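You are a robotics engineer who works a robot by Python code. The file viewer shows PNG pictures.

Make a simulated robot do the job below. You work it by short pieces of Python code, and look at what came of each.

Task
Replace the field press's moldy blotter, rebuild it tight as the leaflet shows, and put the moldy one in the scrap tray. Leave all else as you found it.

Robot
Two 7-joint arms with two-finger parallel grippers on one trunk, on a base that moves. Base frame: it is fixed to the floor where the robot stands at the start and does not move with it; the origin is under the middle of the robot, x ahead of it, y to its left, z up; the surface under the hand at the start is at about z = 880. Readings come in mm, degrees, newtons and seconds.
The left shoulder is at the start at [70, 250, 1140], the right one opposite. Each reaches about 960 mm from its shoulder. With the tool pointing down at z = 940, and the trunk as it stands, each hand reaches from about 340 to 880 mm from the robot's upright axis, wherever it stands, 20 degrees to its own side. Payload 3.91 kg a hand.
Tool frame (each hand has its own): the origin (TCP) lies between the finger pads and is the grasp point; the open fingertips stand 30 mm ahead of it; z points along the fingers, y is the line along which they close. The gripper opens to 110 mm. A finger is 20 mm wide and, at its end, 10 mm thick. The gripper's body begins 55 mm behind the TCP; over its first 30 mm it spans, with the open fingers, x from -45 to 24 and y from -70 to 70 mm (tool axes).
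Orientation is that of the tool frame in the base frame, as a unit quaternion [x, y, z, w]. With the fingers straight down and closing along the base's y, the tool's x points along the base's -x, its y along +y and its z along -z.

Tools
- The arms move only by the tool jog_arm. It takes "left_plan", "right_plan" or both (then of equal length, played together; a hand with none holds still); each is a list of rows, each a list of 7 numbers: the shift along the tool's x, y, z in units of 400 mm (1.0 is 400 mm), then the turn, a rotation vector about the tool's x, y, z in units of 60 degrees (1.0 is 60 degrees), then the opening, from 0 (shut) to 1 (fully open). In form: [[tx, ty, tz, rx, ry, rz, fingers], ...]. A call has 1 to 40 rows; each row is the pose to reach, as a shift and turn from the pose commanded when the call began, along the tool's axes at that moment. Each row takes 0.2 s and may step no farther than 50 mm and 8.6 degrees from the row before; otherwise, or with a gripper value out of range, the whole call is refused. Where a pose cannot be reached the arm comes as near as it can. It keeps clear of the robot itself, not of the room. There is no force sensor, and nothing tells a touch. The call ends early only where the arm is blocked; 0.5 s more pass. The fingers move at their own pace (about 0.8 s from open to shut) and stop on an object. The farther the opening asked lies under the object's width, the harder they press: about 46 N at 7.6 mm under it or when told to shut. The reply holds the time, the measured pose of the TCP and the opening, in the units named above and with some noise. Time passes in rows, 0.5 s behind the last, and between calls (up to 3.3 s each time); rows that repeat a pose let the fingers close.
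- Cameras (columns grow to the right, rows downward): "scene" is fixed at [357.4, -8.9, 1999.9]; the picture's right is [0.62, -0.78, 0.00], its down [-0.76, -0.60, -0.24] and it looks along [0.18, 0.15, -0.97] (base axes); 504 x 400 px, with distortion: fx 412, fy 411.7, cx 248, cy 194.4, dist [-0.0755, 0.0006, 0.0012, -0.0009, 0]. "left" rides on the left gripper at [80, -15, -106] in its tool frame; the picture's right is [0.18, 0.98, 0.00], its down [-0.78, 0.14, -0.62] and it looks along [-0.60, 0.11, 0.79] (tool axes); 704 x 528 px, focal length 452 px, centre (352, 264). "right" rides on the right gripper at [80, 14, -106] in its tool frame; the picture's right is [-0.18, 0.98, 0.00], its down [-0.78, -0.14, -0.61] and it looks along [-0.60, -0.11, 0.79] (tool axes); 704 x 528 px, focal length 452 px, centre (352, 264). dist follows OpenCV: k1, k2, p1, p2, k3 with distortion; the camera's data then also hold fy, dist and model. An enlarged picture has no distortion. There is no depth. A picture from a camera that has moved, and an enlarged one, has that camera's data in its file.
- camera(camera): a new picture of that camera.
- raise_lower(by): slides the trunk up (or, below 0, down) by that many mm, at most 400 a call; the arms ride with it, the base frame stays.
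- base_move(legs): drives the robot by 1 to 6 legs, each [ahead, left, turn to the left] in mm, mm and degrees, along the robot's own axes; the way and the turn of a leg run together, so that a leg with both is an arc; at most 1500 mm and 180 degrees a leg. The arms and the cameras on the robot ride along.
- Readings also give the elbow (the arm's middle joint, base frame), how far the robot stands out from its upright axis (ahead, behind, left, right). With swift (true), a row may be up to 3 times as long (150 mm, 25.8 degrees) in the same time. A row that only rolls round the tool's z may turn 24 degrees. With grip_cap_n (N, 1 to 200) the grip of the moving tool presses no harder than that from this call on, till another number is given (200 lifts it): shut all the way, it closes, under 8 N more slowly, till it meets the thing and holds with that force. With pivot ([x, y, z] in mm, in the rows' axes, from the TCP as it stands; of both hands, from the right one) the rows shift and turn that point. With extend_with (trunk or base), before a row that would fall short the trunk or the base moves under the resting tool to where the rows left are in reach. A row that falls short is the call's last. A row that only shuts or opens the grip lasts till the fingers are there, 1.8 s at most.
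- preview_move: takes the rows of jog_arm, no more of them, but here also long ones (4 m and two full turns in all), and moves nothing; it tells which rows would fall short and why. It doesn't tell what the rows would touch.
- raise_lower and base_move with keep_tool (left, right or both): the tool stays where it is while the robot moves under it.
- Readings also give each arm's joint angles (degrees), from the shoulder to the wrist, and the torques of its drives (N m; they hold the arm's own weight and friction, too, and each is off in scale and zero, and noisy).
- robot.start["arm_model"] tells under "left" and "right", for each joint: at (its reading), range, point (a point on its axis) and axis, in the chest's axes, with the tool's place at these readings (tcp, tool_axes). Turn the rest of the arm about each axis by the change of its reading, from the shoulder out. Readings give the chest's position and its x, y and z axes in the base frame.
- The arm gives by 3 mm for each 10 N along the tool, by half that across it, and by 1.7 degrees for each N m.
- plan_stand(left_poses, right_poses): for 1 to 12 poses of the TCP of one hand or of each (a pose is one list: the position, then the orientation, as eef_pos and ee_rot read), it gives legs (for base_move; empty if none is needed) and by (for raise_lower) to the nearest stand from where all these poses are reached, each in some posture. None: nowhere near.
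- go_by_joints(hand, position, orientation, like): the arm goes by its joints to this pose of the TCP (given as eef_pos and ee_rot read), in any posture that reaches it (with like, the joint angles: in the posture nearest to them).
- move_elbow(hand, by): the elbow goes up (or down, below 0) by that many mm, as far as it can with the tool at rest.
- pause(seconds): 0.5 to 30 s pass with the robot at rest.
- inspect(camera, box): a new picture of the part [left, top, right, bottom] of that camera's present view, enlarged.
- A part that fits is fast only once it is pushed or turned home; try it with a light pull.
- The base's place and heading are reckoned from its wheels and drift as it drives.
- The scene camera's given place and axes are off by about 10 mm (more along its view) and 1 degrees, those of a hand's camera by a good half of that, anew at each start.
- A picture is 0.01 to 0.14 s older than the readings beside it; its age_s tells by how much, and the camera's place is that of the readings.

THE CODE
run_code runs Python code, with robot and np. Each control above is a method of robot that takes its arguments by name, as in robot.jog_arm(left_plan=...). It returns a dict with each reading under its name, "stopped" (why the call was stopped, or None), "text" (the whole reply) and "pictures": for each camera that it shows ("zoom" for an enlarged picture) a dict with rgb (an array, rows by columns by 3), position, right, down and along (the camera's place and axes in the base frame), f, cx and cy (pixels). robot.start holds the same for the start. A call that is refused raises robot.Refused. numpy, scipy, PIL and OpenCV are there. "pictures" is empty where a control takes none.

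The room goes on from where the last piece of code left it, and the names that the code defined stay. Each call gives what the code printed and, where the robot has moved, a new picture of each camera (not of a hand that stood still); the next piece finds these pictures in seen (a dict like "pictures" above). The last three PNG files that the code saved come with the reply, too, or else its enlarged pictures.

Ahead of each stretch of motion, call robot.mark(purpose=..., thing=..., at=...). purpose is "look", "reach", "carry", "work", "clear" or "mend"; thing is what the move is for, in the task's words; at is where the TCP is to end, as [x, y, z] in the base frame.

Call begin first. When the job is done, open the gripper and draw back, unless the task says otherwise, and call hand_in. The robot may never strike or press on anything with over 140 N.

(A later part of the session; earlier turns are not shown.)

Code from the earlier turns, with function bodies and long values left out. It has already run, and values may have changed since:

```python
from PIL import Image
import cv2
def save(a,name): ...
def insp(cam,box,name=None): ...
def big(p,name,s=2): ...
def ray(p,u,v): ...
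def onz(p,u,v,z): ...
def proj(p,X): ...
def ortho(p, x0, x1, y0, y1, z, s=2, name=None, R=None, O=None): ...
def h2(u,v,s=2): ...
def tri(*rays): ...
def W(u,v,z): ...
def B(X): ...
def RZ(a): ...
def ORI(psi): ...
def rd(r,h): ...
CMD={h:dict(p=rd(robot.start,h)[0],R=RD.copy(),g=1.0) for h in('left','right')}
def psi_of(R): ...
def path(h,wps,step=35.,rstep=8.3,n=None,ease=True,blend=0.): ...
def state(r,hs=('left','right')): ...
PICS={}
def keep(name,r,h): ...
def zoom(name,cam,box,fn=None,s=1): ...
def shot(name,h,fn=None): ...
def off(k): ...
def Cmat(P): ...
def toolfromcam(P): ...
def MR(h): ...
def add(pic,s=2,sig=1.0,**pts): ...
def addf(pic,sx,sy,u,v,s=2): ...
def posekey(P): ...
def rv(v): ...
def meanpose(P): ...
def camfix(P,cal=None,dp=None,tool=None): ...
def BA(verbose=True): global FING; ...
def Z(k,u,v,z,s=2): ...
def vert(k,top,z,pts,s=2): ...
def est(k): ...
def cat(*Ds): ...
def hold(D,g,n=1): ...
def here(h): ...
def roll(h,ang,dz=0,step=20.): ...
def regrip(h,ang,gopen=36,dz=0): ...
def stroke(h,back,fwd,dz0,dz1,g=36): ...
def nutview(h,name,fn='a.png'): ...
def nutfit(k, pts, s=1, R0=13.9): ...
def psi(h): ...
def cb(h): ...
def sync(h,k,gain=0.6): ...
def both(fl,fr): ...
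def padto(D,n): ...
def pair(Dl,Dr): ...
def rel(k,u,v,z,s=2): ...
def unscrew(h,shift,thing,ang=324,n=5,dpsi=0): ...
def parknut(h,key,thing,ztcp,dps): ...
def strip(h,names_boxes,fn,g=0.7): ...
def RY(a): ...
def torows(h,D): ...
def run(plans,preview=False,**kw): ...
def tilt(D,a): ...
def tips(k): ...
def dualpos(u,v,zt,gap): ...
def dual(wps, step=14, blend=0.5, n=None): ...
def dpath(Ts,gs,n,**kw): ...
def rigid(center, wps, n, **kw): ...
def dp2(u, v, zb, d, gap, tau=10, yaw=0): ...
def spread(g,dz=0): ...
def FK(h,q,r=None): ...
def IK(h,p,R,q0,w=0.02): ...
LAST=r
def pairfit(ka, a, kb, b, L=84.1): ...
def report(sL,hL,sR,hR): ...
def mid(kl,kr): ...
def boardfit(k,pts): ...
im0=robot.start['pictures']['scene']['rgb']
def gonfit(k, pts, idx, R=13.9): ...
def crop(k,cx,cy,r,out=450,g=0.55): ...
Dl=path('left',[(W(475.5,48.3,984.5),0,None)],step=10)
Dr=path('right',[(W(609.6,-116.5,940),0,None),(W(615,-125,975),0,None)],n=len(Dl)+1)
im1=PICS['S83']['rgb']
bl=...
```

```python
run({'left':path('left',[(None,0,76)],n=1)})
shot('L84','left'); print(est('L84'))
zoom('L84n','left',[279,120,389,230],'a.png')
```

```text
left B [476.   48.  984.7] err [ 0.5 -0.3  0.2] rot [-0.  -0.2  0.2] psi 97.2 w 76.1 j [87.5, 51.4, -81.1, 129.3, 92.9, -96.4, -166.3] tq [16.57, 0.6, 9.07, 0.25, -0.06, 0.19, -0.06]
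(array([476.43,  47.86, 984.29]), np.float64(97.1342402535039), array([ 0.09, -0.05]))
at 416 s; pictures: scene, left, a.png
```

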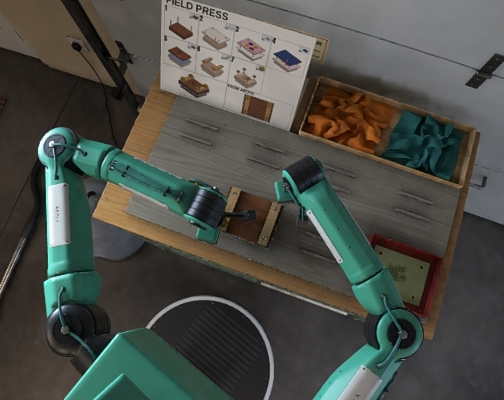

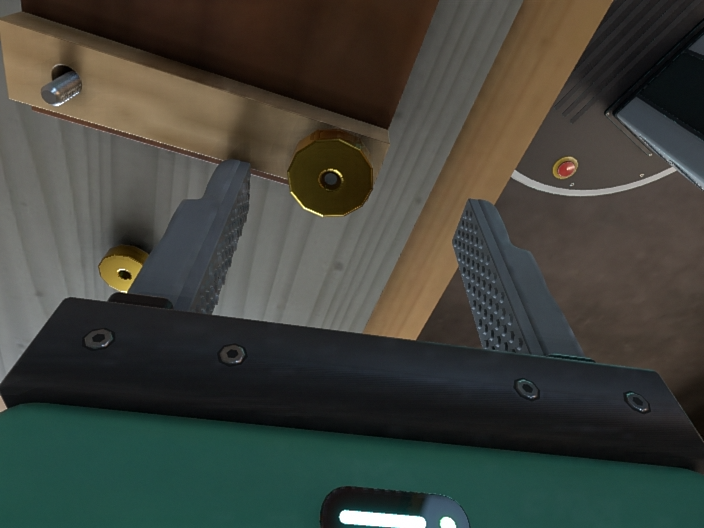

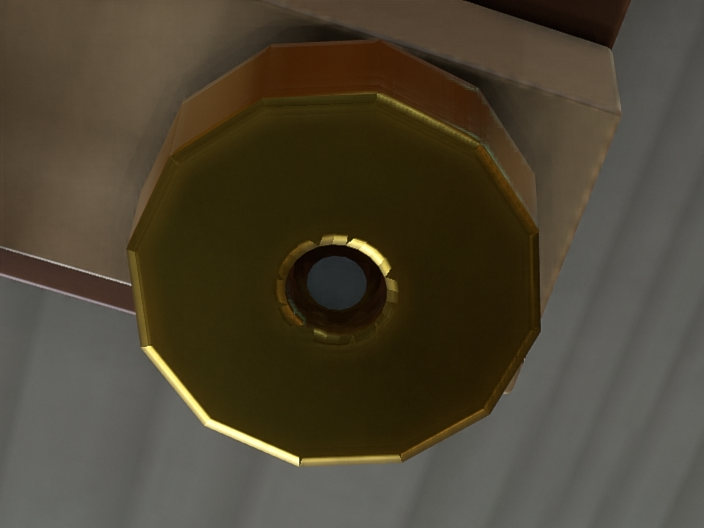

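```python
g=gonfit('L84n',[(378,93),(481,143),(539,233),(540,331),(489,414),(403,460),(300,465),(204,425),(141,346),(128,250),(170,159),(262,99)],range(12)); print(g)
print('FL',Z('L84n',336,283,965.5,1),'BL',Z('L84',49,95,965.5,1))
```

```text
(array([489.64,  34.65, 967.22, -85.05]), np.float64(0.1467298630219478))
FL [489.64  35.01 965.5 ] BL [573.62  33.61 965.5 ]
at 416 s; pictures: none, as the robot has not moved
```

```python
robot.mark(purpose='mend',thing='work board under the press',at=[float(x) for x in W(489.6,35,985)])
Dl=path('left',[(W(489.2,35.2,985),18,70),(None,24.8,44)],step=10)
print(np.array([np.r_[B(r[:3]),r[3:]] for r in Dl]))
run({'left':Dl})
shot('L85','left'); print(est('L85'))
zoom('L85z','left',[297,160,417,280],'a.png')
```

```text
[[478.54  45.4  984.61   3.99   0.68]
 [484.06  40.12 984.81  11.24   0.66]
 [489.2   35.2  985.    18.5    0.63]
 [489.2   35.2  985.    25.75   0.56]
 [489.2   35.2  985.    33.01   0.49]
 [489.2   35.2  985.    40.26   0.42]
 [489.2   35.2  985.    42.8    0.4 ]]
left B [489.   34.4 985.4] err [-0.2 -0.8  0.4] rot [-0.1  0.2 -0. ] psi 139.8 w 43.6 j [87.0, 49.3, -81.3, 126.2, 92.1, -96.2, -124.8] tq [18.22, 0.4, 9.16, -0.05, 0.1, 0.02, 0.0]
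(array([489.65,  34.61, 985.15]), np.float64(139.74612790000413), array([-0.16, -0.16]))
at 418 s; pictures: scene, left, a.png
```

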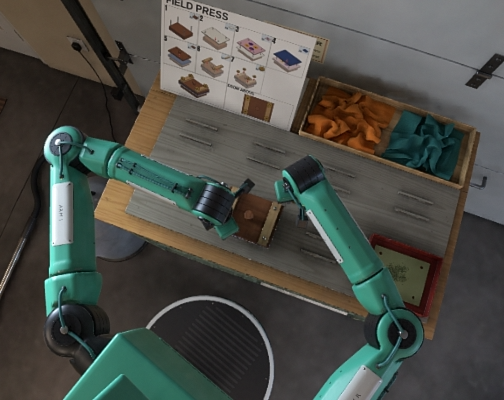

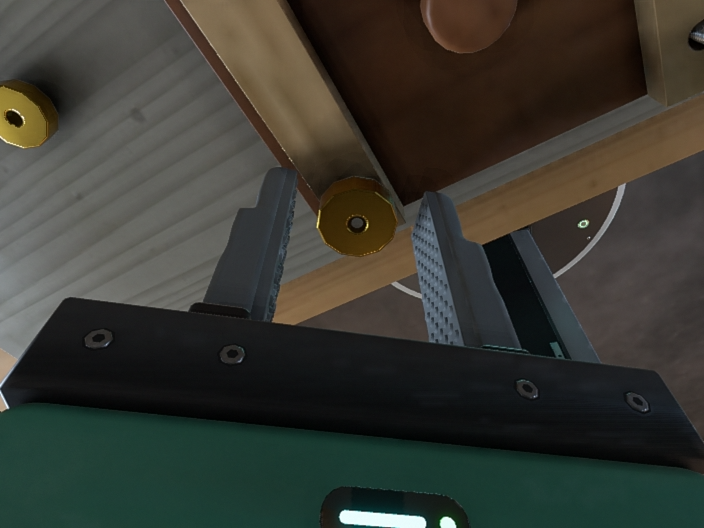

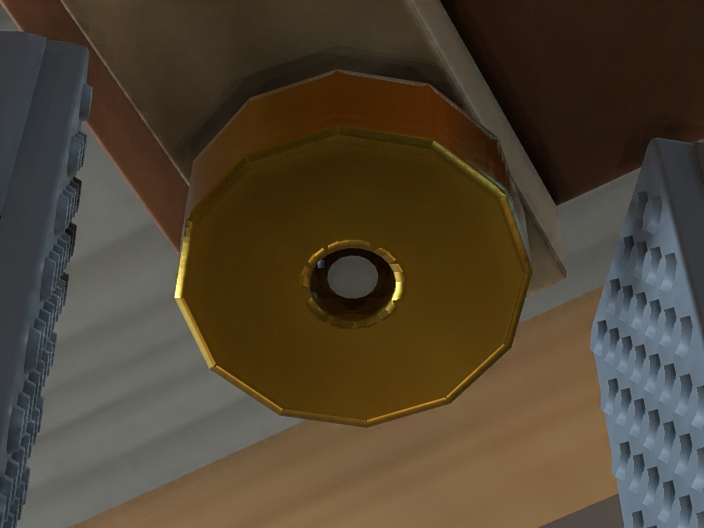

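```python
robot.mark(purpose='mend',thing='work board under the press',at=[float(x) for x in W(462,65,985)])
run({'left':path('left',[(None,0,0)],n=1)})
run({'left':path('left',[(W(481,44,984.8),0,None)],n=4)})
shot('L86','left'); print(est('L86')); shot('R86','right'); print(est('R86'))
zoom('L86z','left',[297,160,417,280],'a.png')
```

```text
left B [489.2  34.5 985.4] err [ 0.  -0.7  0.4] rot [-0.2  0.4 -0.1] psi 139.7 w 25.7 j [87.0, 49.3, -81.3, 126.1, 92.2, -96.2, -125.0] tq [17.78, 1.15, 9.2, -0.47, -0.15, 0.04, -0.01]
left B [483.8  41.3 985.4] err [ 2.8 -2.7  0.6] rot [-1.2 -0.3 -0.4] psi 139.5 w 26.2 j [86.7, 51.0, -80.7, 128.2, 91.9, -95.5, -125.0] tq [15.34, 2.86, 7.12, 2.49, 1.94, -2.26, 0.32]
(array([484.64,  41.01, 985.37]), np.float64(139.3354109665244), array([ 0.26, -1.12]))
(array([ 615.75, -123.57,  974.46]), np.float64(30.053806679205152), array([-0.03,  0.18]))
at 419 s; pictures: scene, left, a.png
```

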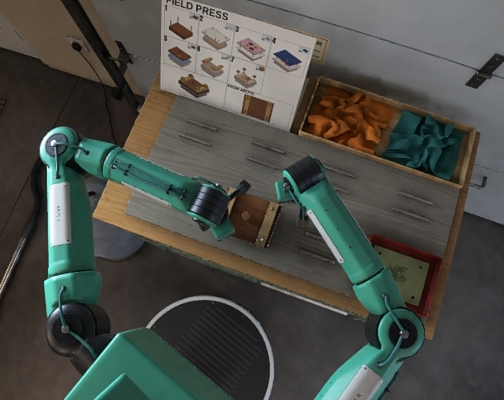

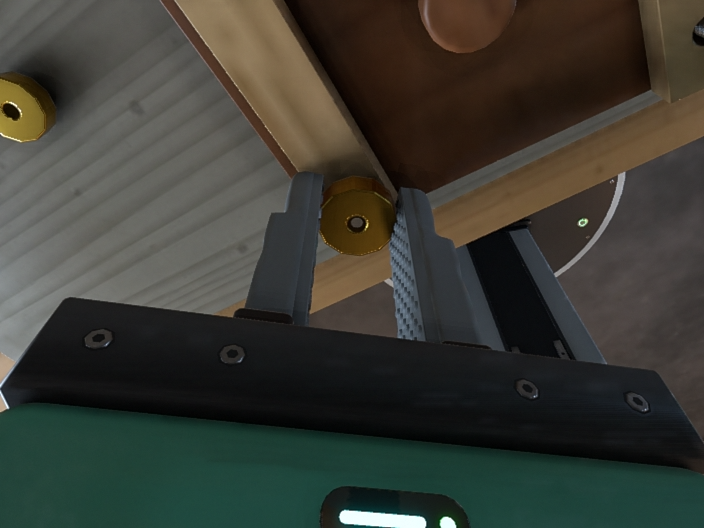

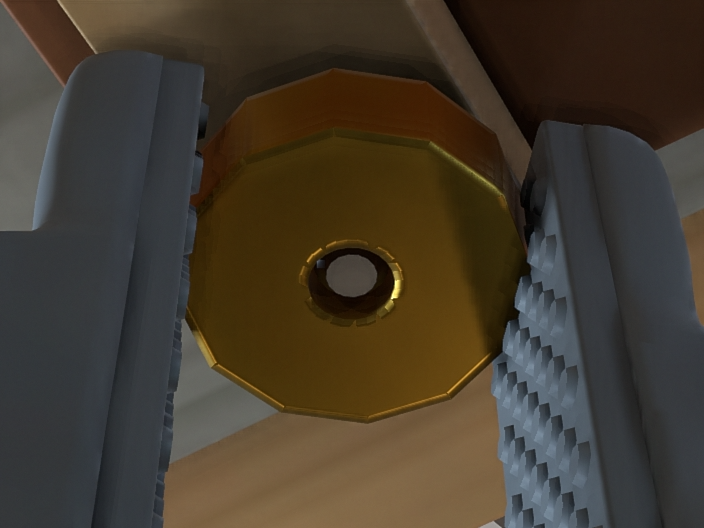

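```python
print(Z('L85',14,117,905,1),Z('L86',10,110,905,1))
Image.fromarray(PICS['R86']['rgb']).save('a.png')
print(Z('R83',96,110,905,1))
```

```text
[575.7  155.07 905.  ] [574.82 157.35 905.  ]
[ 633.98 -221.21  905.  ]
at 419 s; pictures: a.png
```

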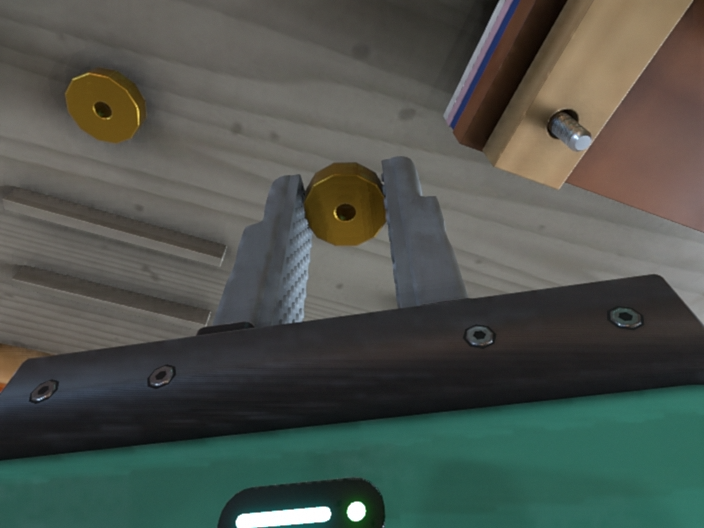

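```python
robot.mark(purpose='mend',thing='field press',at=[float(x) for x in W(488,37.4,985)])
run({'left':path('left',[(W(487.8,37.6,984.8),0,None)],n=4)})
shot('L87','left'); print(est('L87')); shot('R87','right','b.png'); print(est('R87'))
zoom('L87z','left',[297,160,417,280],'a.png')
```

```text
left B [486.7  36.9 985.7] err [-1.1 -0.7  0.9] rot [ 0.2  0.3 -0.4] psi 139.5 w 26.1 j [86.8, 49.6, -81.1, 126.6, 92.3, -96.5, -125.0] tq [18.02, 2.32, 9.66, -0.67, -0.49, 0.02, 0.12]
(array([486.39,  37.52, 985.52]), np.float64(139.45253467000552), array([-0.33,  0.15]))
(array([ 615.82, -123.7 ,  973.66]), np.float64(30.138700025757245), array([-0.02,  0.07]))
at 421 s; pictures: scene, left, b.png, a.png
```

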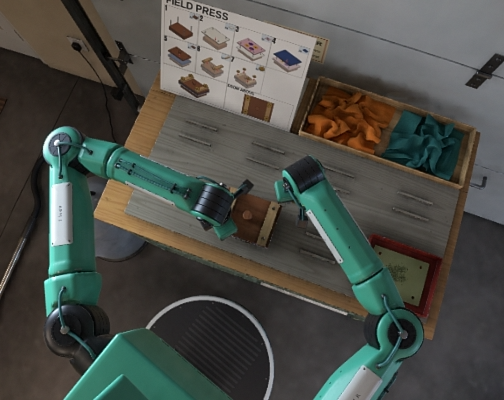

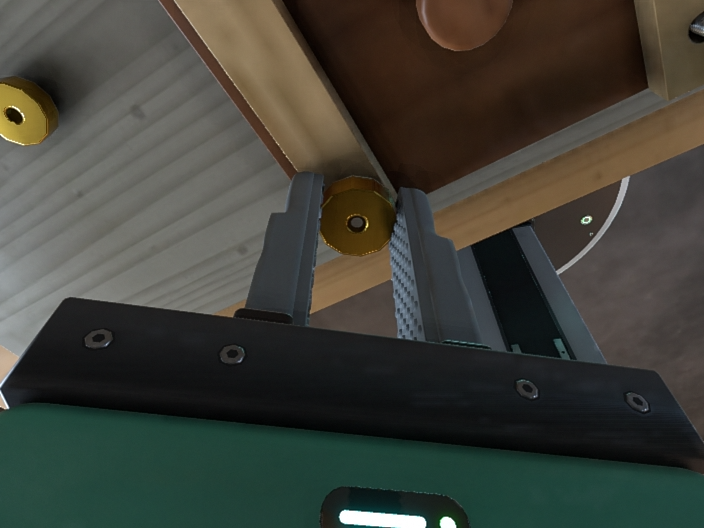

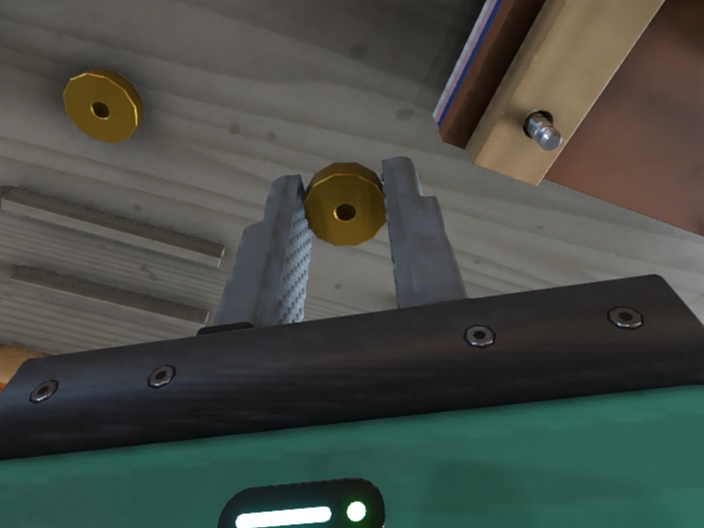

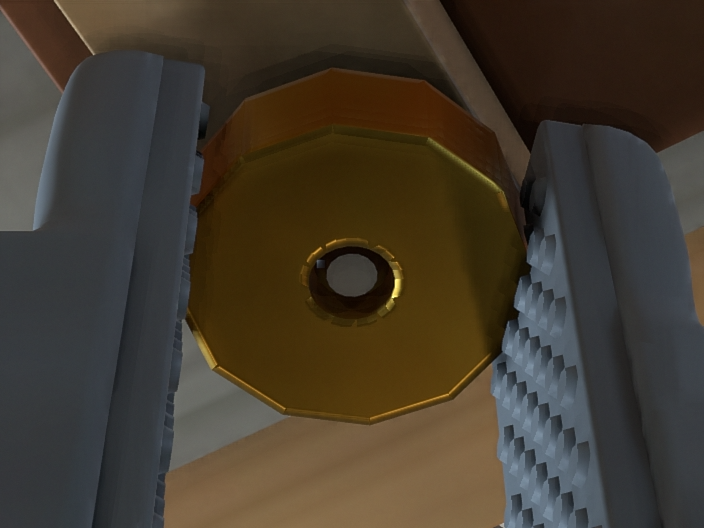

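```python
print(Z('R87',550,141,965.5,1))
robot.mark(purpose='work',thing='nut',at=[float(x) for x in W(487,37.5,985)])
for i in range(2):
    run({'left':path('left',[(None,-8,None)],n=2)})
    if abs(LAST['left_joint torques'][6]+0.03)>0.6: break
shot('L88','left'); print(est('L88'))
zoom('L88z','left',[297,160,417,280],'a.png')
```

```text
[570.68 -79.74 965.5 ]
left B [488.4  37.6 985.5] err [ 0.6 -0.   0.7] rot [0.1 0.2 0.7] psi 132.5 w 25.0 j [86.6, 49.6, -80.9, 126.4, 92.1, -96.7, -132.2] tq [17.39, 0.85, 9.26, 0.11, 0.03, 0.07, -0.22]
left B [488.   38.2 985.6] err [0.2 0.6 0.8] rot [0.2 0.  1.3] psi 125.1 w 25.5 j [86.4, 49.6, -80.6, 126.5, 91.9, -97.0, -139.5] tq [17.14, -1.02, 9.21, 1.94, 0.61, 0.47, -0.75]
(array([489.21,  38.82, 984.67]), np.float64(125.11053362125318), array([-0.03,  0.13]))
at 422 s; pictures: scene, left, a.png
```

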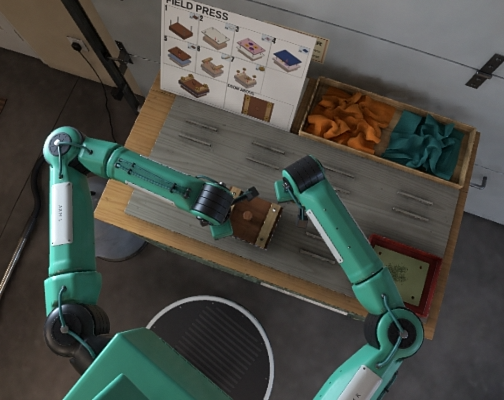

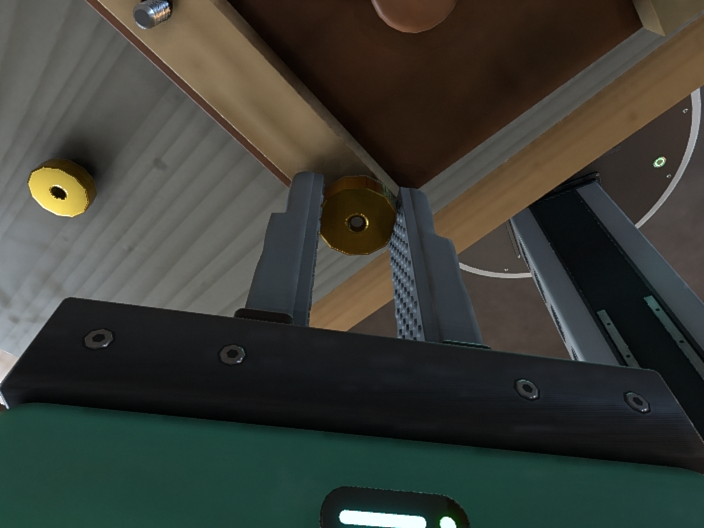

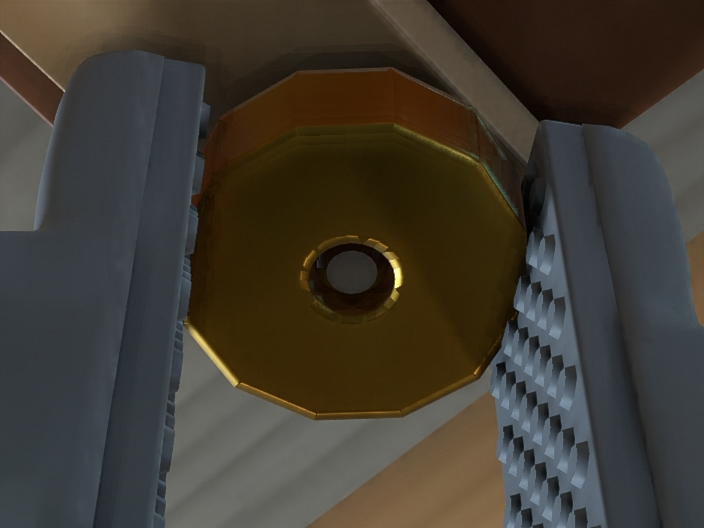

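```python
ks=[k for k in PICS if k[0]=='R'][:24]
ims=[]
for k in ks:
    im=PICS[k]['rgb'].copy(); im=cv2.resize(im,(264,198)); cv2.putText(im,k,(5,20),0,0.7,(255,255,0),2); ims.append(im)
    try: e=est(k); print(k,PICS[k]['f'],e[0],round(e[1],1))
    except Exception as ex: print(k,ex)
Image.fromarray(np.vstack([np.hstack(ims[i*6:i*6+6]) for i in range(4)])).save('a.png')
```

```text
R0 452.3 [ 541.03 -195.14 1118.41] -18.4
R1 452.3 [ 526.3  -158.44 1095.9 ] -89.7
R1a 1326.6 [ 526.3  -158.44 1095.9 ] -89.7
R1b 1326.6 [ 526.3  -158.44 1095.9 ] -89.7
R2 452.3 [ 511.34 -108.56 1068.37] -180.0
R2a 904.5 [ 511.34 -108.56 1068.37] -180.0
R2b 904.5 [ 511.34 -108.56 1068.37] -180.0
R3 452.3 [ 497.56  -60.6  1040.76] 89.9
R3a 1326.6 [ 497.56  -60.6  1040.76] 89.9
R3b 1326.6 [ 497.56  -60.6  1040.76] 89.9
R3c 1447.2 [ 497.56  -60.6  1040.76] 89.9
R4 452.3 [ 461.51  -50.68 1002.06] 105.1
R4a 1326.6 [ 461.51  -50.68 1002.06] 105.1
R4b 1326.6 [ 461.51  -50.68 1002.06] 105.1
R5 452.3 [461.97 -52.69 985.76] 105.1
R5a 1326.6 [461.97 -52.69 985.76] 105.1
R6 452.3 [462.64 -51.41 985.52] -164.6
R6a 1326.6 [462.64 -51.41 985.52] -164.6
R6z 3183.9 [462.64 -51.41 985.52] -164.6
R7 452.3 [462.96 -51.55 987.18] 45.0
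R7z 3183.9 [462.96 -51.55 987.18] 45.0
R7a 1989.9 [462.96 -51.55 987.18] 45.0
R7b 1137.1 [462.96 -51.55 987.18] 45.0
R8z 3183.9 [461.93 -51.28 987.58] 104.9
at 422 s; pictures: a.png
```

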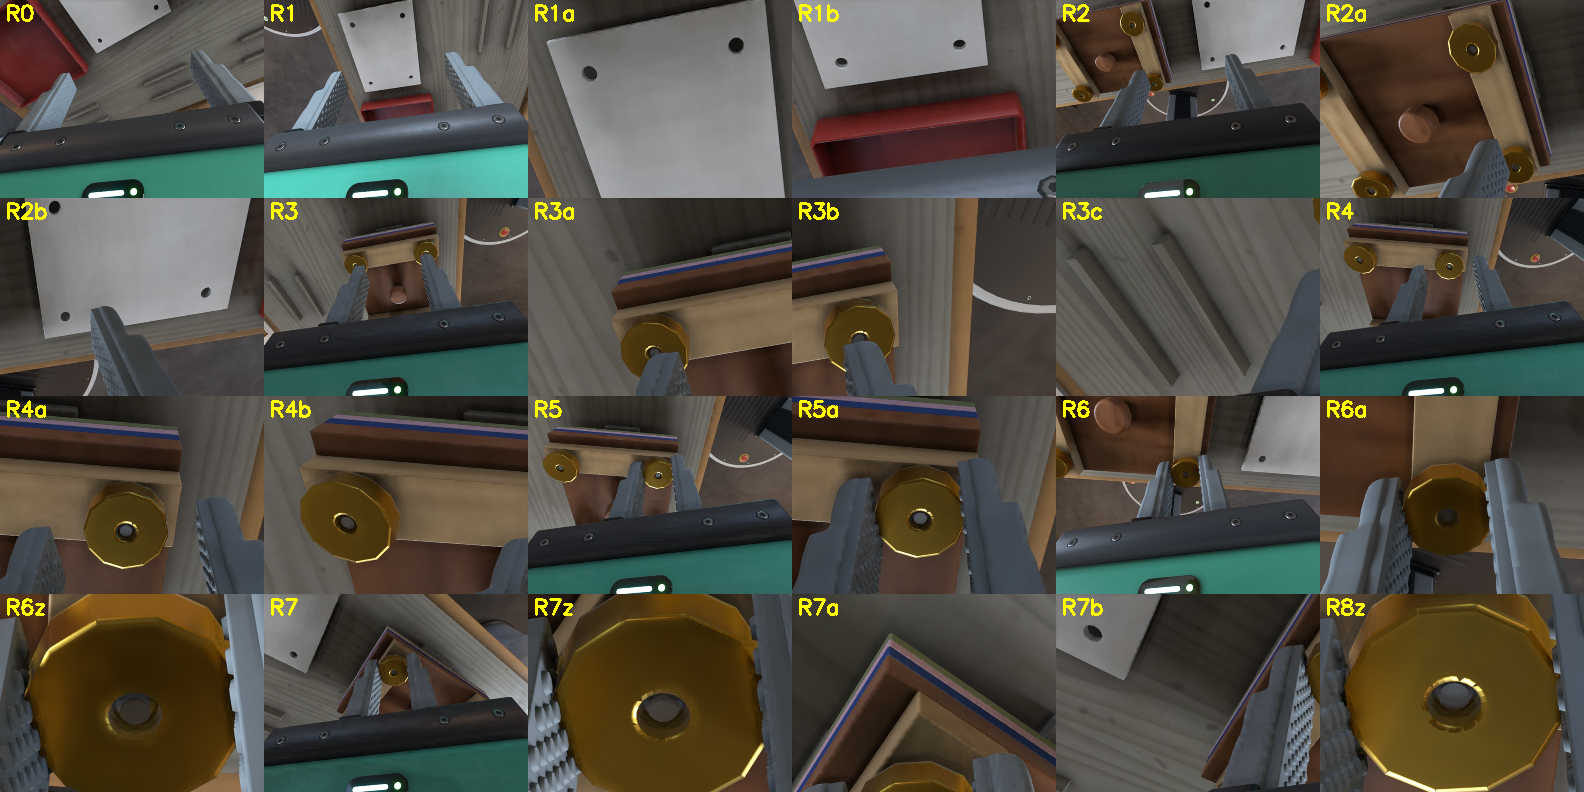

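```python
def ring(k,c,z,half=6.0,out=400,g=0.55):
    # c: bench (u,v) of the centre; u up, v left
    px=np.float32([[100,100],[600,100],[600,430],[100,430]])
    P=np.array([Z(k,a,b,z,1)[:2] for a,b in px])
    s=out/2/half
    Q=np.float32([[out/2-(p[1]-c[1])*s,out/2-(p[0]-c[0])*s] for p in P])
    H=cv2.getPerspectiveTransform(px,Q)
    im=cv2.warpPerspective((255*(PICS[k]['rgb']/255.)**g).astype(np.uint8),H,(out,out),flags=cv2.INTER_CUBIC)
    cv2.putText(im,k,(5,20),0,0.7,(255,0,0),2); return im
def ringp(k,a,b,z,**kw): return ring(k,Z(k,a,b,z,1)[:2],z,**kw)
ims=[ringp('L3a',341,400,966.6),ringp('L84n',336,289,966.6),ringp('L6a',345,389,966.6),ringp('R4a',336,359,966.6),ringp('R4b',221,338,966.6),ringp('R5a',341,327,966.6),ringp('R79z',353,275,905),ringp('L88z',351,279,966.6)]
Image.fromarray(np.vstack([np.hstack(ims[:4]),np.hstack(ims[4:])])).save('a.png')
print([k for k in PICS if k[0]=='R'][24:45])
```

```text
['R9z', 'R9a', 'R10z', 'R11z', 'R12z', 'R13z', 'R13', 'R14z', 'R14', 'R15', 'R15a', 'R15b', 'R16', 'R16a', 'R17', 'R17a', 'R18z', 'R19', 'R19a', 'R20', 'R20a']
at 422 s; pictures: a.png
```

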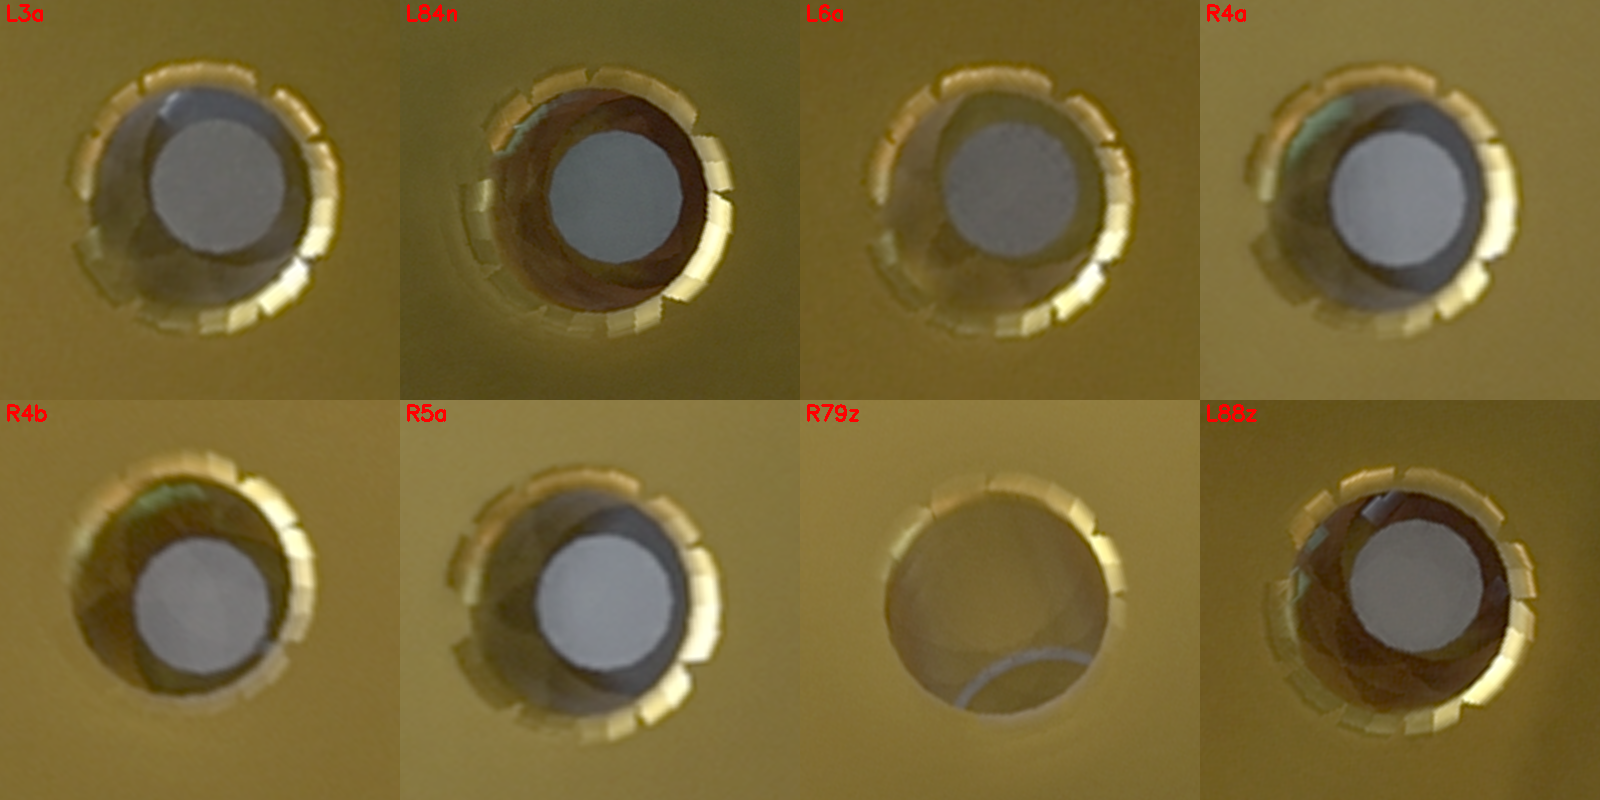

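```python
robot.mark(purpose='clear',thing='nut',at=[float(x) for x in W(488,38,1008)])
run({'left':path('left',[(None,0,44)],n=1)})
robot.mark(purpose='carry',thing='nut',at=[float(x) for x in W(570,-80,1022)])
Dl=path('left',[(W(488,38,1010),50,None),(W(565,145,1005),205,40),(W(574.8,157.4,955),48,None)],step=25,rstep=22,blend=1.0)
Dr=path('right',[(W(612,-120,1010),3,None),(W(570,-81.5,1022),9,None)],n=8,blend=1.0)
r0=np.r_[CMD['right']['p'],0,0]
Dr=np.vstack([np.tile(r0,(len(Dl)-8,1)),Dr])
print(np.array([np.r_[B(r[:3]),r[3:]] for r in Dl]))
run(pair(Dl,Dr),swift=True)
shot('L89','left'); shot('R89','right')
print(est('L89'),est('R89'))
zoom('R89z','right',[285,120,405,250],'a.png')
```

```text
left B [488.   36.5 985.5] err [ 0.2 -1.1  0.7] rot [ 0.2  0.  -0.2] psi 123.7 w 44.3 j [86.4, 49.5, -80.6, 126.5, 91.9, -96.9, -140.8] tq [17.09, 0.93, 9.38, 0.04, 0.07, 0.17, -0.02]
[[ 487.85   37.7   990.84   11.99    0.4 ]
 [ 488.08   38.08 1001.62   33.79    0.4 ]
 [ 491.25   42.51 1008.23   55.59    0.4 ]
 [ 498.29   52.29 1009.33   77.38    0.4 ]
 [ 506.47   63.67 1008.8    99.18    0.39]
 [ 514.66   75.05 1008.27  120.98    0.39]
 [ 522.85   86.43 1007.74  142.78    0.38]
 [ 531.04   97.8  1007.21  164.58    0.38]
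 [ 539.22  109.18 1006.67  186.38    0.38]
 [ 547.41  120.56 1006.14  208.18    0.37]
 [ 555.6   131.94 1005.61  229.97    0.37]
 [ 563.09  142.25 1000.97  251.77    0.36]
 [ 568.77  149.76  985.51  273.57    0.36]
 [ 573.24  155.43  962.95  295.37    0.36]
 [ 574.8   157.4   955.    303.      0.36]]
left B [574.8 156.6 954.7] err [-0.  -0.8 -0.3] rot [0.  0.3 0.4] psi 67.2 w 40.7 j [86.1, 66.3, -85.6, 118.6, 88.9, -91.5, 137.8] tq [16.17, 0.48, 9.74, 0.58, 0.03, 0.0, -0.06]
right B [ 570.   -80.6 1021.1] err [-0.   0.9 -0.9] rot [0.2 0.4 0.2] psi 41.9 w 26.5 j [93.2, 3.4, -84.5, 81.6, -87.4, 95.9, -161.8] tq [28.14, 1.39, 11.27, 0.11, -0.16, 0.39, 0.57]
(array([575.19, 156.72, 955.06]), np.float64(67.03582811450143), array([-0.24,  0.  ])) (array([ 569.45,  -80.66, 1020.86]), np.float64(42.013812040885504), array([-0.32,  0.23]))
at 426 s; pictures: scene, right, left, a.png
```

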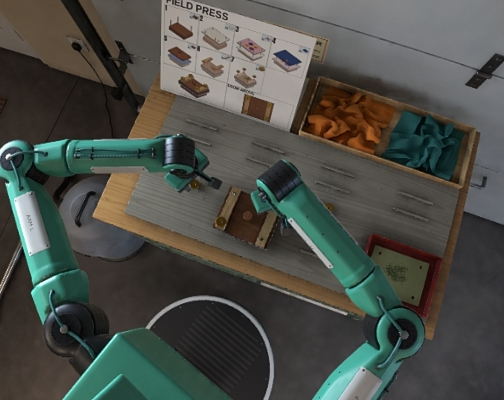

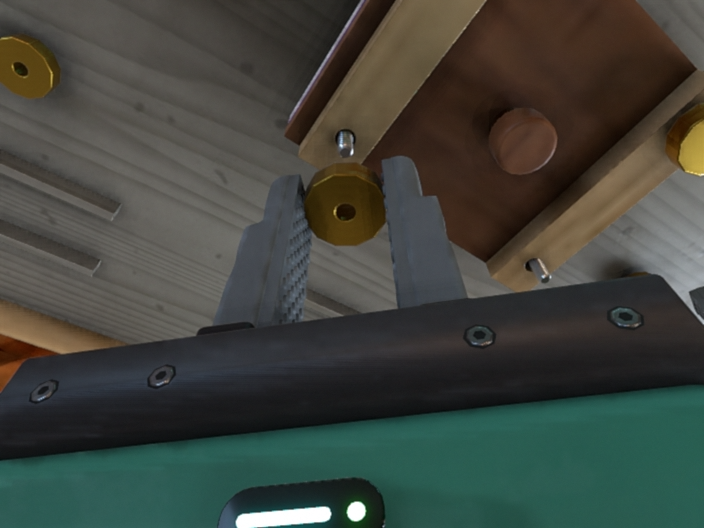

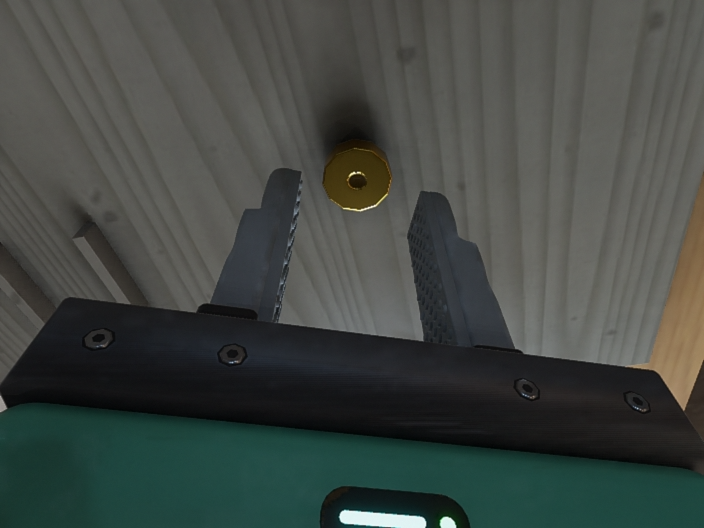

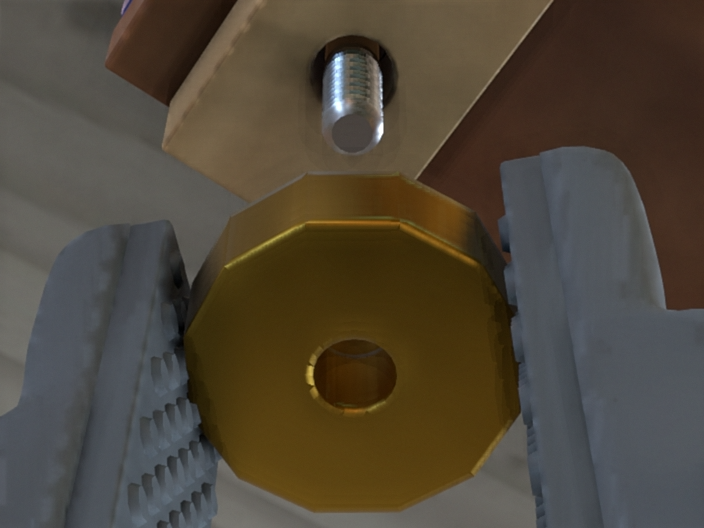

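```python
e=est('R89z')[0]
print(e,'nut',Z('R89z',353,376,e[2]-16.8,1),'tip',Z('R89z',353,133,965.5,1),'hole',Z('R89z',353,76,952,1), 'BL',Z('R89',546,279,965.5,1))
print(est('L89')[0],Z('L89',357,180,905,1))
print(cb('right'),cb('left'))
```

```text
[ 569.45  -80.66 1020.86] nut [ 569.6   -80.59 1004.06] tip [566.35 -82.6  965.5 ] hole [566.17 -82.72 952.  ] BL [571.27  32.92 965.5 ]
[575.19 156.72 955.06] [575.01 157.25 905.  ]
[ 570.   -81.5 1022. ] [574.8 157.4 955. ]
at 426 s; pictures: none, as the robot has not moved
```

```python
robot.mark(purpose='carry',thing='nut',at=[float(x) for x in W(566.2,-82.6,998)])
Dr=path('right',[(W(566.6,-83.5,1012),0,None),(W(566.6,-83.5,998.8),0,None)],n=4)
Dl=path('left',[(W(574.7,158.0,923),0,None)],n=4)
run(pair(Dl,Dr))
shot('L90','left'); shot('R90','right')
print(est('L90'),est('R90'))
zoom('R90z','right',[285,120,405,250],'a.png')
zoom('L90z','left',[297,160,417,280],'b.png')
```

```text
left B [575.9 156.9 922.1] err [ 1.2 -1.1 -0.9] rot [0.  0.3 0. ] psi 66.9 w 40.7 j [86.2, 66.4, -90.1, 118.4, 86.9, -87.6, 137.4] tq [15.56, 1.57, 9.7, 1.14, 0.0, 0.14, 0.02]
right B [566.2 -81.2 998.6] err [-0.4  2.3 -0.2] rot [0.2 0.4 0.2] psi 41.9 w 26.5 j [91.9, 4.0, -85.4, 83.0, -88.5, 94.7, -161.2] tq [27.6, 2.05, 11.36, 0.66, -0.25, 0.26, 0.61]
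(array([575.75, 156.86, 922.08]), np.float64(66.75456687255034), array([-0.25, -0.05])) (array([565.78, -81.57, 998.39]), np.float64(41.975983296194485), array([-0.31,  0.2 ]))
at 427 s; pictures: scene, right, left, a.png, b.png
```

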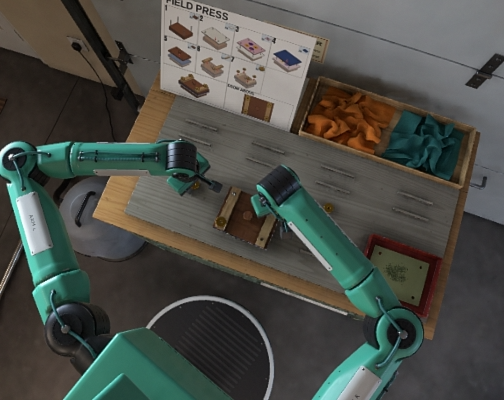

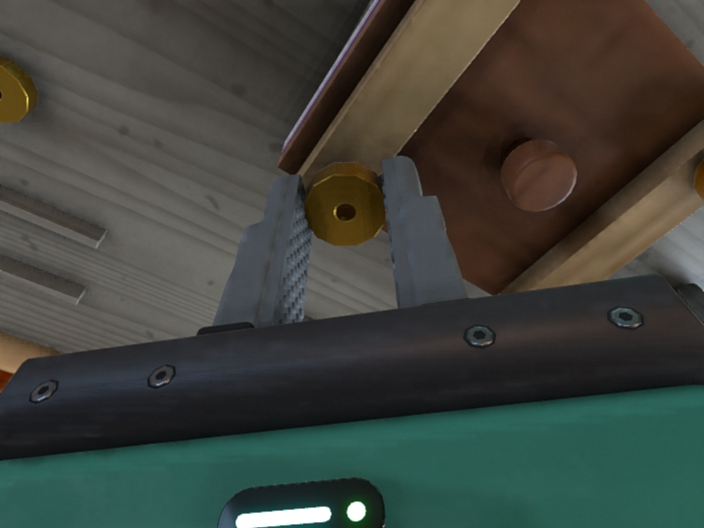

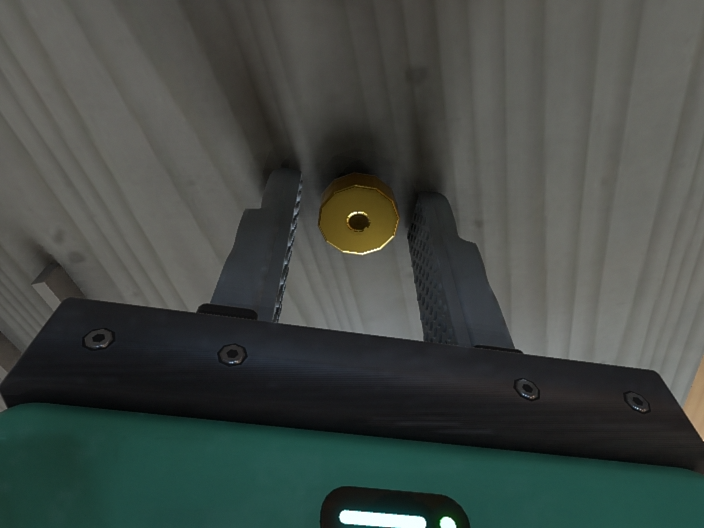

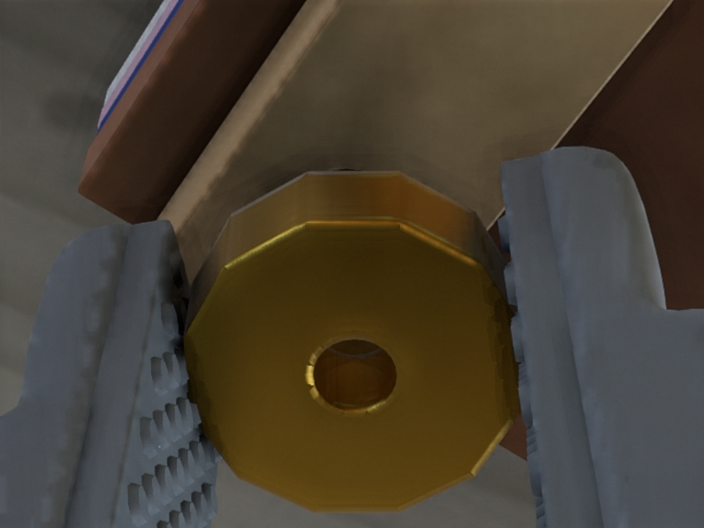

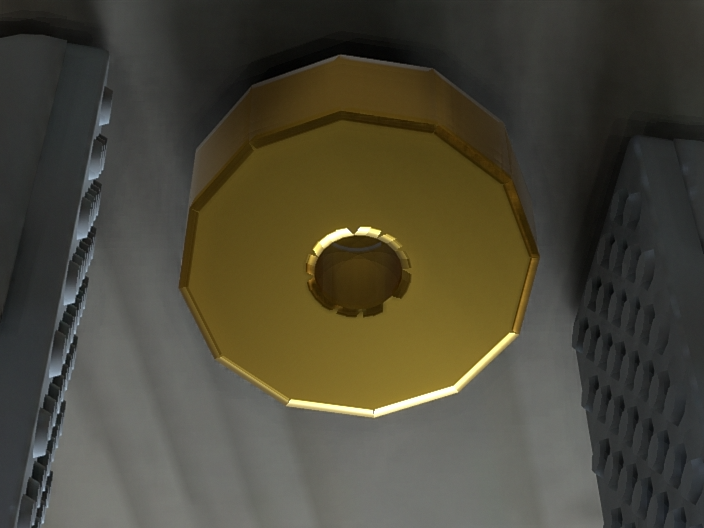

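```python
robot.mark(purpose='carry',thing='nut',at=[float(x) for x in W(566.2,-82.6,988.5)])
Dr=path('right',[(W(566.8,-84.2,997),0,None),(W(566.8,-84.2,988.7),0,None)],n=4)
Dl=path('left',[(None,0,0)],n=4)
Dl[:,4]=0
run(pair(Dl,Dr))
shot('L91','left'); shot('R91','right')
print(est('L91'),est('R91'))
zoom('R91z','right',[285,120,405,250],'a.png')
zoom('L91z','left',[297,160,417,280],'b.png')
```

```text
left B [576.1 157.1 922.1] err [ 1.4 -0.9 -0.9] rot [0.  0.3 0. ] psi 66.9 w 26.8 j [86.2, 66.5, -90.1, 118.3, 87.0, -87.6, 137.3] tq [15.56, 0.95, 9.73, 0.8, 0.1, 0.06, -0.01]
right B [567.2 -82.7 986.7] err [ 0.4  1.5 -2. ] rot [0.2 0.4 0.2] psi 41.9 w 26.5 j [91.2, 4.0, -86.0, 82.9, -89.2, 94.0, -161.4] tq [28.14, 2.35, 12.05, 0.01, -0.24, 0.43, 0.53]
(array([575.94, 157.11, 922.09]), np.float64(66.7549755598498), array([-0.29, -0.07])) (array([567.04, -82.74, 987.16]), np.float64(41.99913853428509), array([-0.39,  0.15]))
at 428 s; pictures: scene, right, left, a.png, b.png
```

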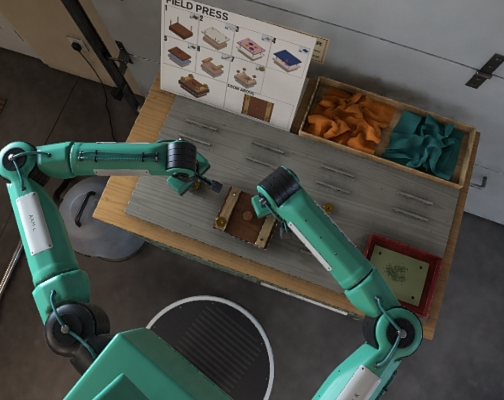

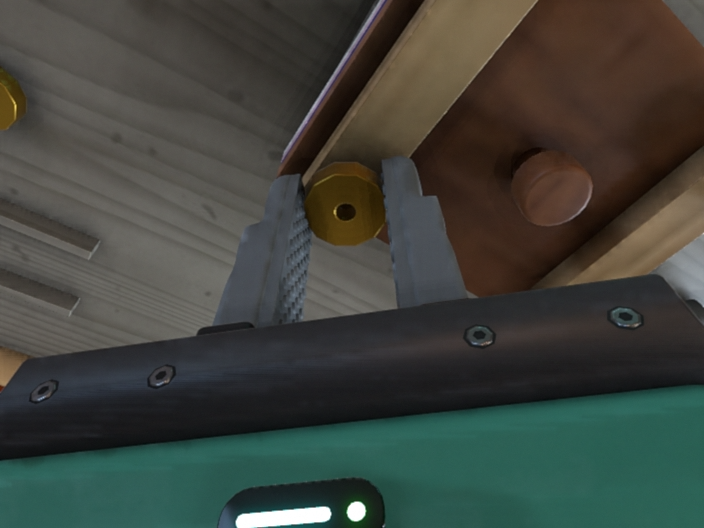

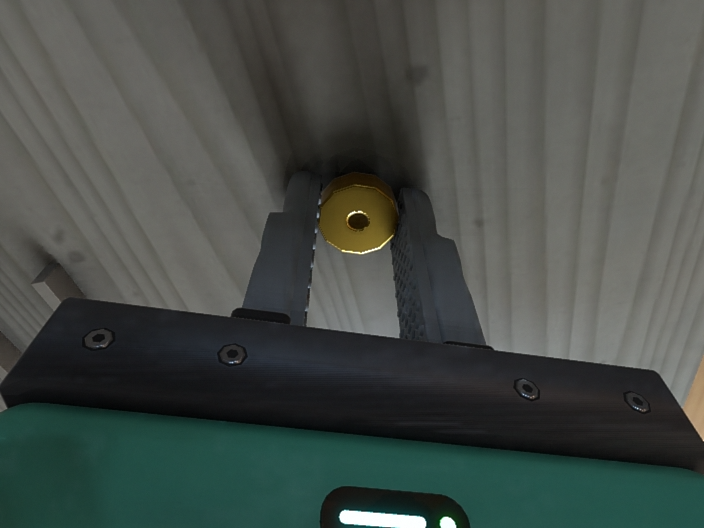

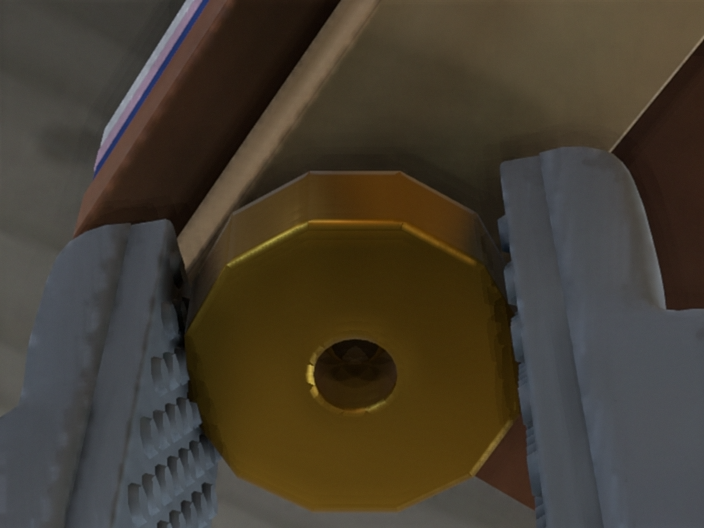

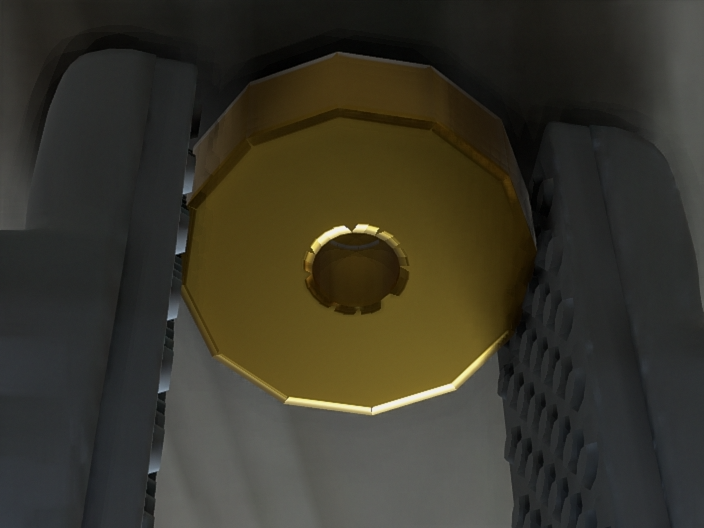

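```python
robot.mark(purpose='work',thing='nut',at=[float(x) for x in W(566.2,-82.6,985)])
run({'right':roll('right',-327,-1.6,22)})
zoom('R92z','right',[300,170,390,250],'a.png'); print(est('R92z'))
run({'right':stroke('right',330,-330,0,-0.9)})
zoom('R93z','right',[300,170,390,250],'b.png'); print(est('R93z'))
```

```text
right B [565.2 -82.2 986.7] err [-1.6  2.  -0.4] rot [-0.   0.   0.1] psi 74.8 w 24.8 j [90.3, 4.2, -86.2, 83.5, -90.4, 93.6, 166.0] tq [26.77, 2.1, 10.84, 0.97, -0.01, 0.65, 0.6]
(array([566.19, -82.24, 986.62]), np.float64(74.87060758167368), array([ 0.05, -0.05]))
right B [566.9 -81.1 986. ] err [ 0.1  3.1 -0.2] rot [ 0.1 -0.2 -0.1] psi 74.7 w 24.9 j [90.8, 4.2, -86.7, 83.4, -89.9, 93.0, 166.1] tq [26.2, 3.72, 9.56, 1.52, 0.14, 1.56, 0.53]
(array([566.67, -80.85, 985.74]), np.float64(74.77613841444929), array([0.22, 0.15]))
at 440 s; pictures: scene, right, a.png, b.png
```

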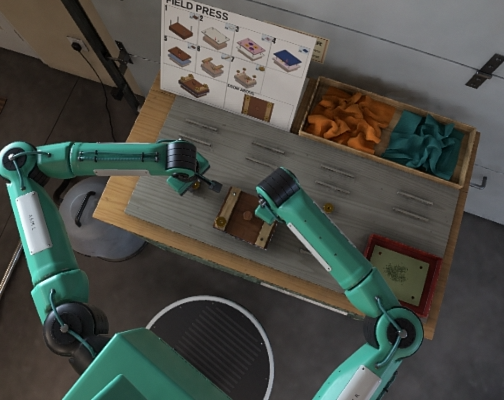

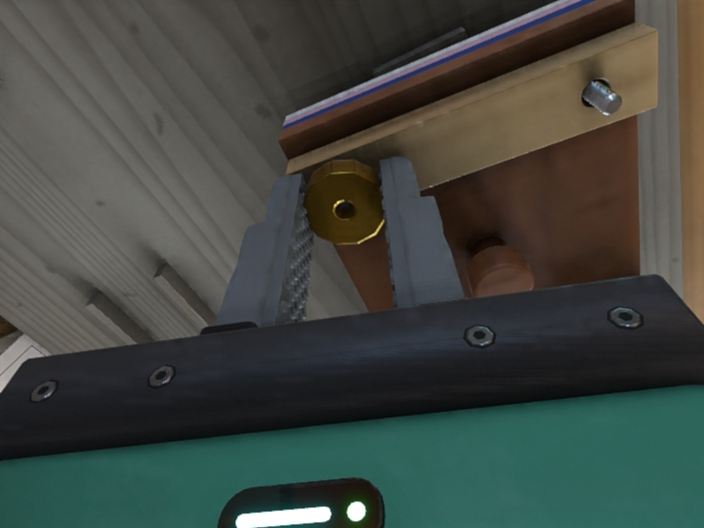

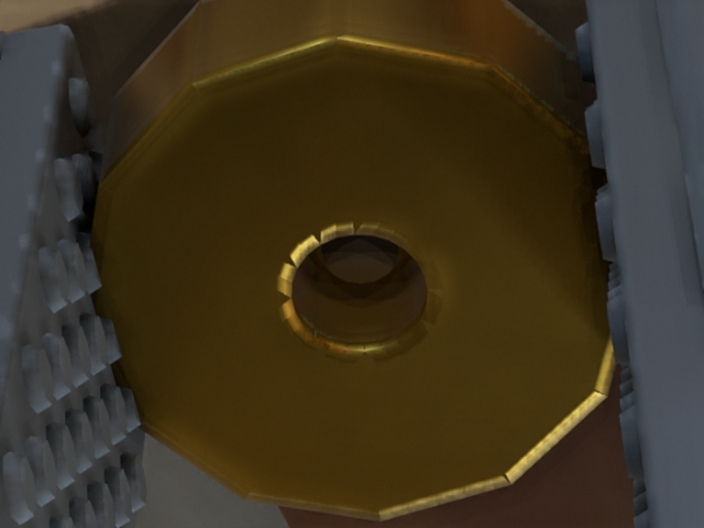

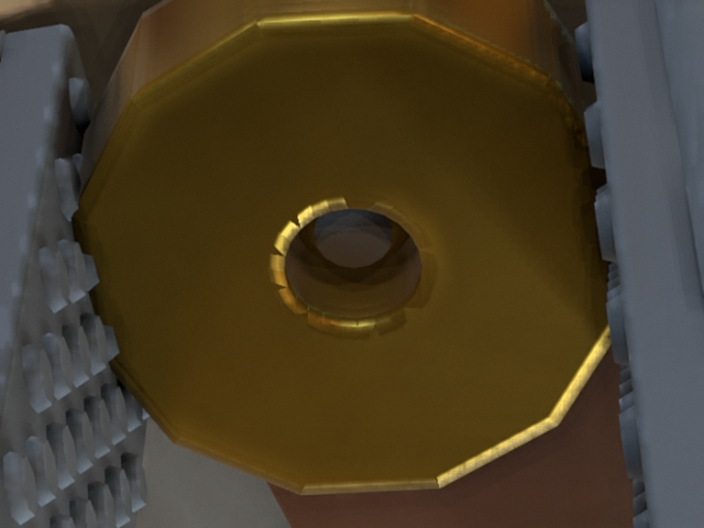

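```python
ims=[ringp('L84n',336,289,966.6),ringp('R91z',353,376,970.3),ringp('R92z',359,291,969.3),ringp('R93z',353,265,968.4)]
Image.fromarray(np.hstack(ims)).save('a.png')
```

```text
at 440 s; pictures: a.png
```

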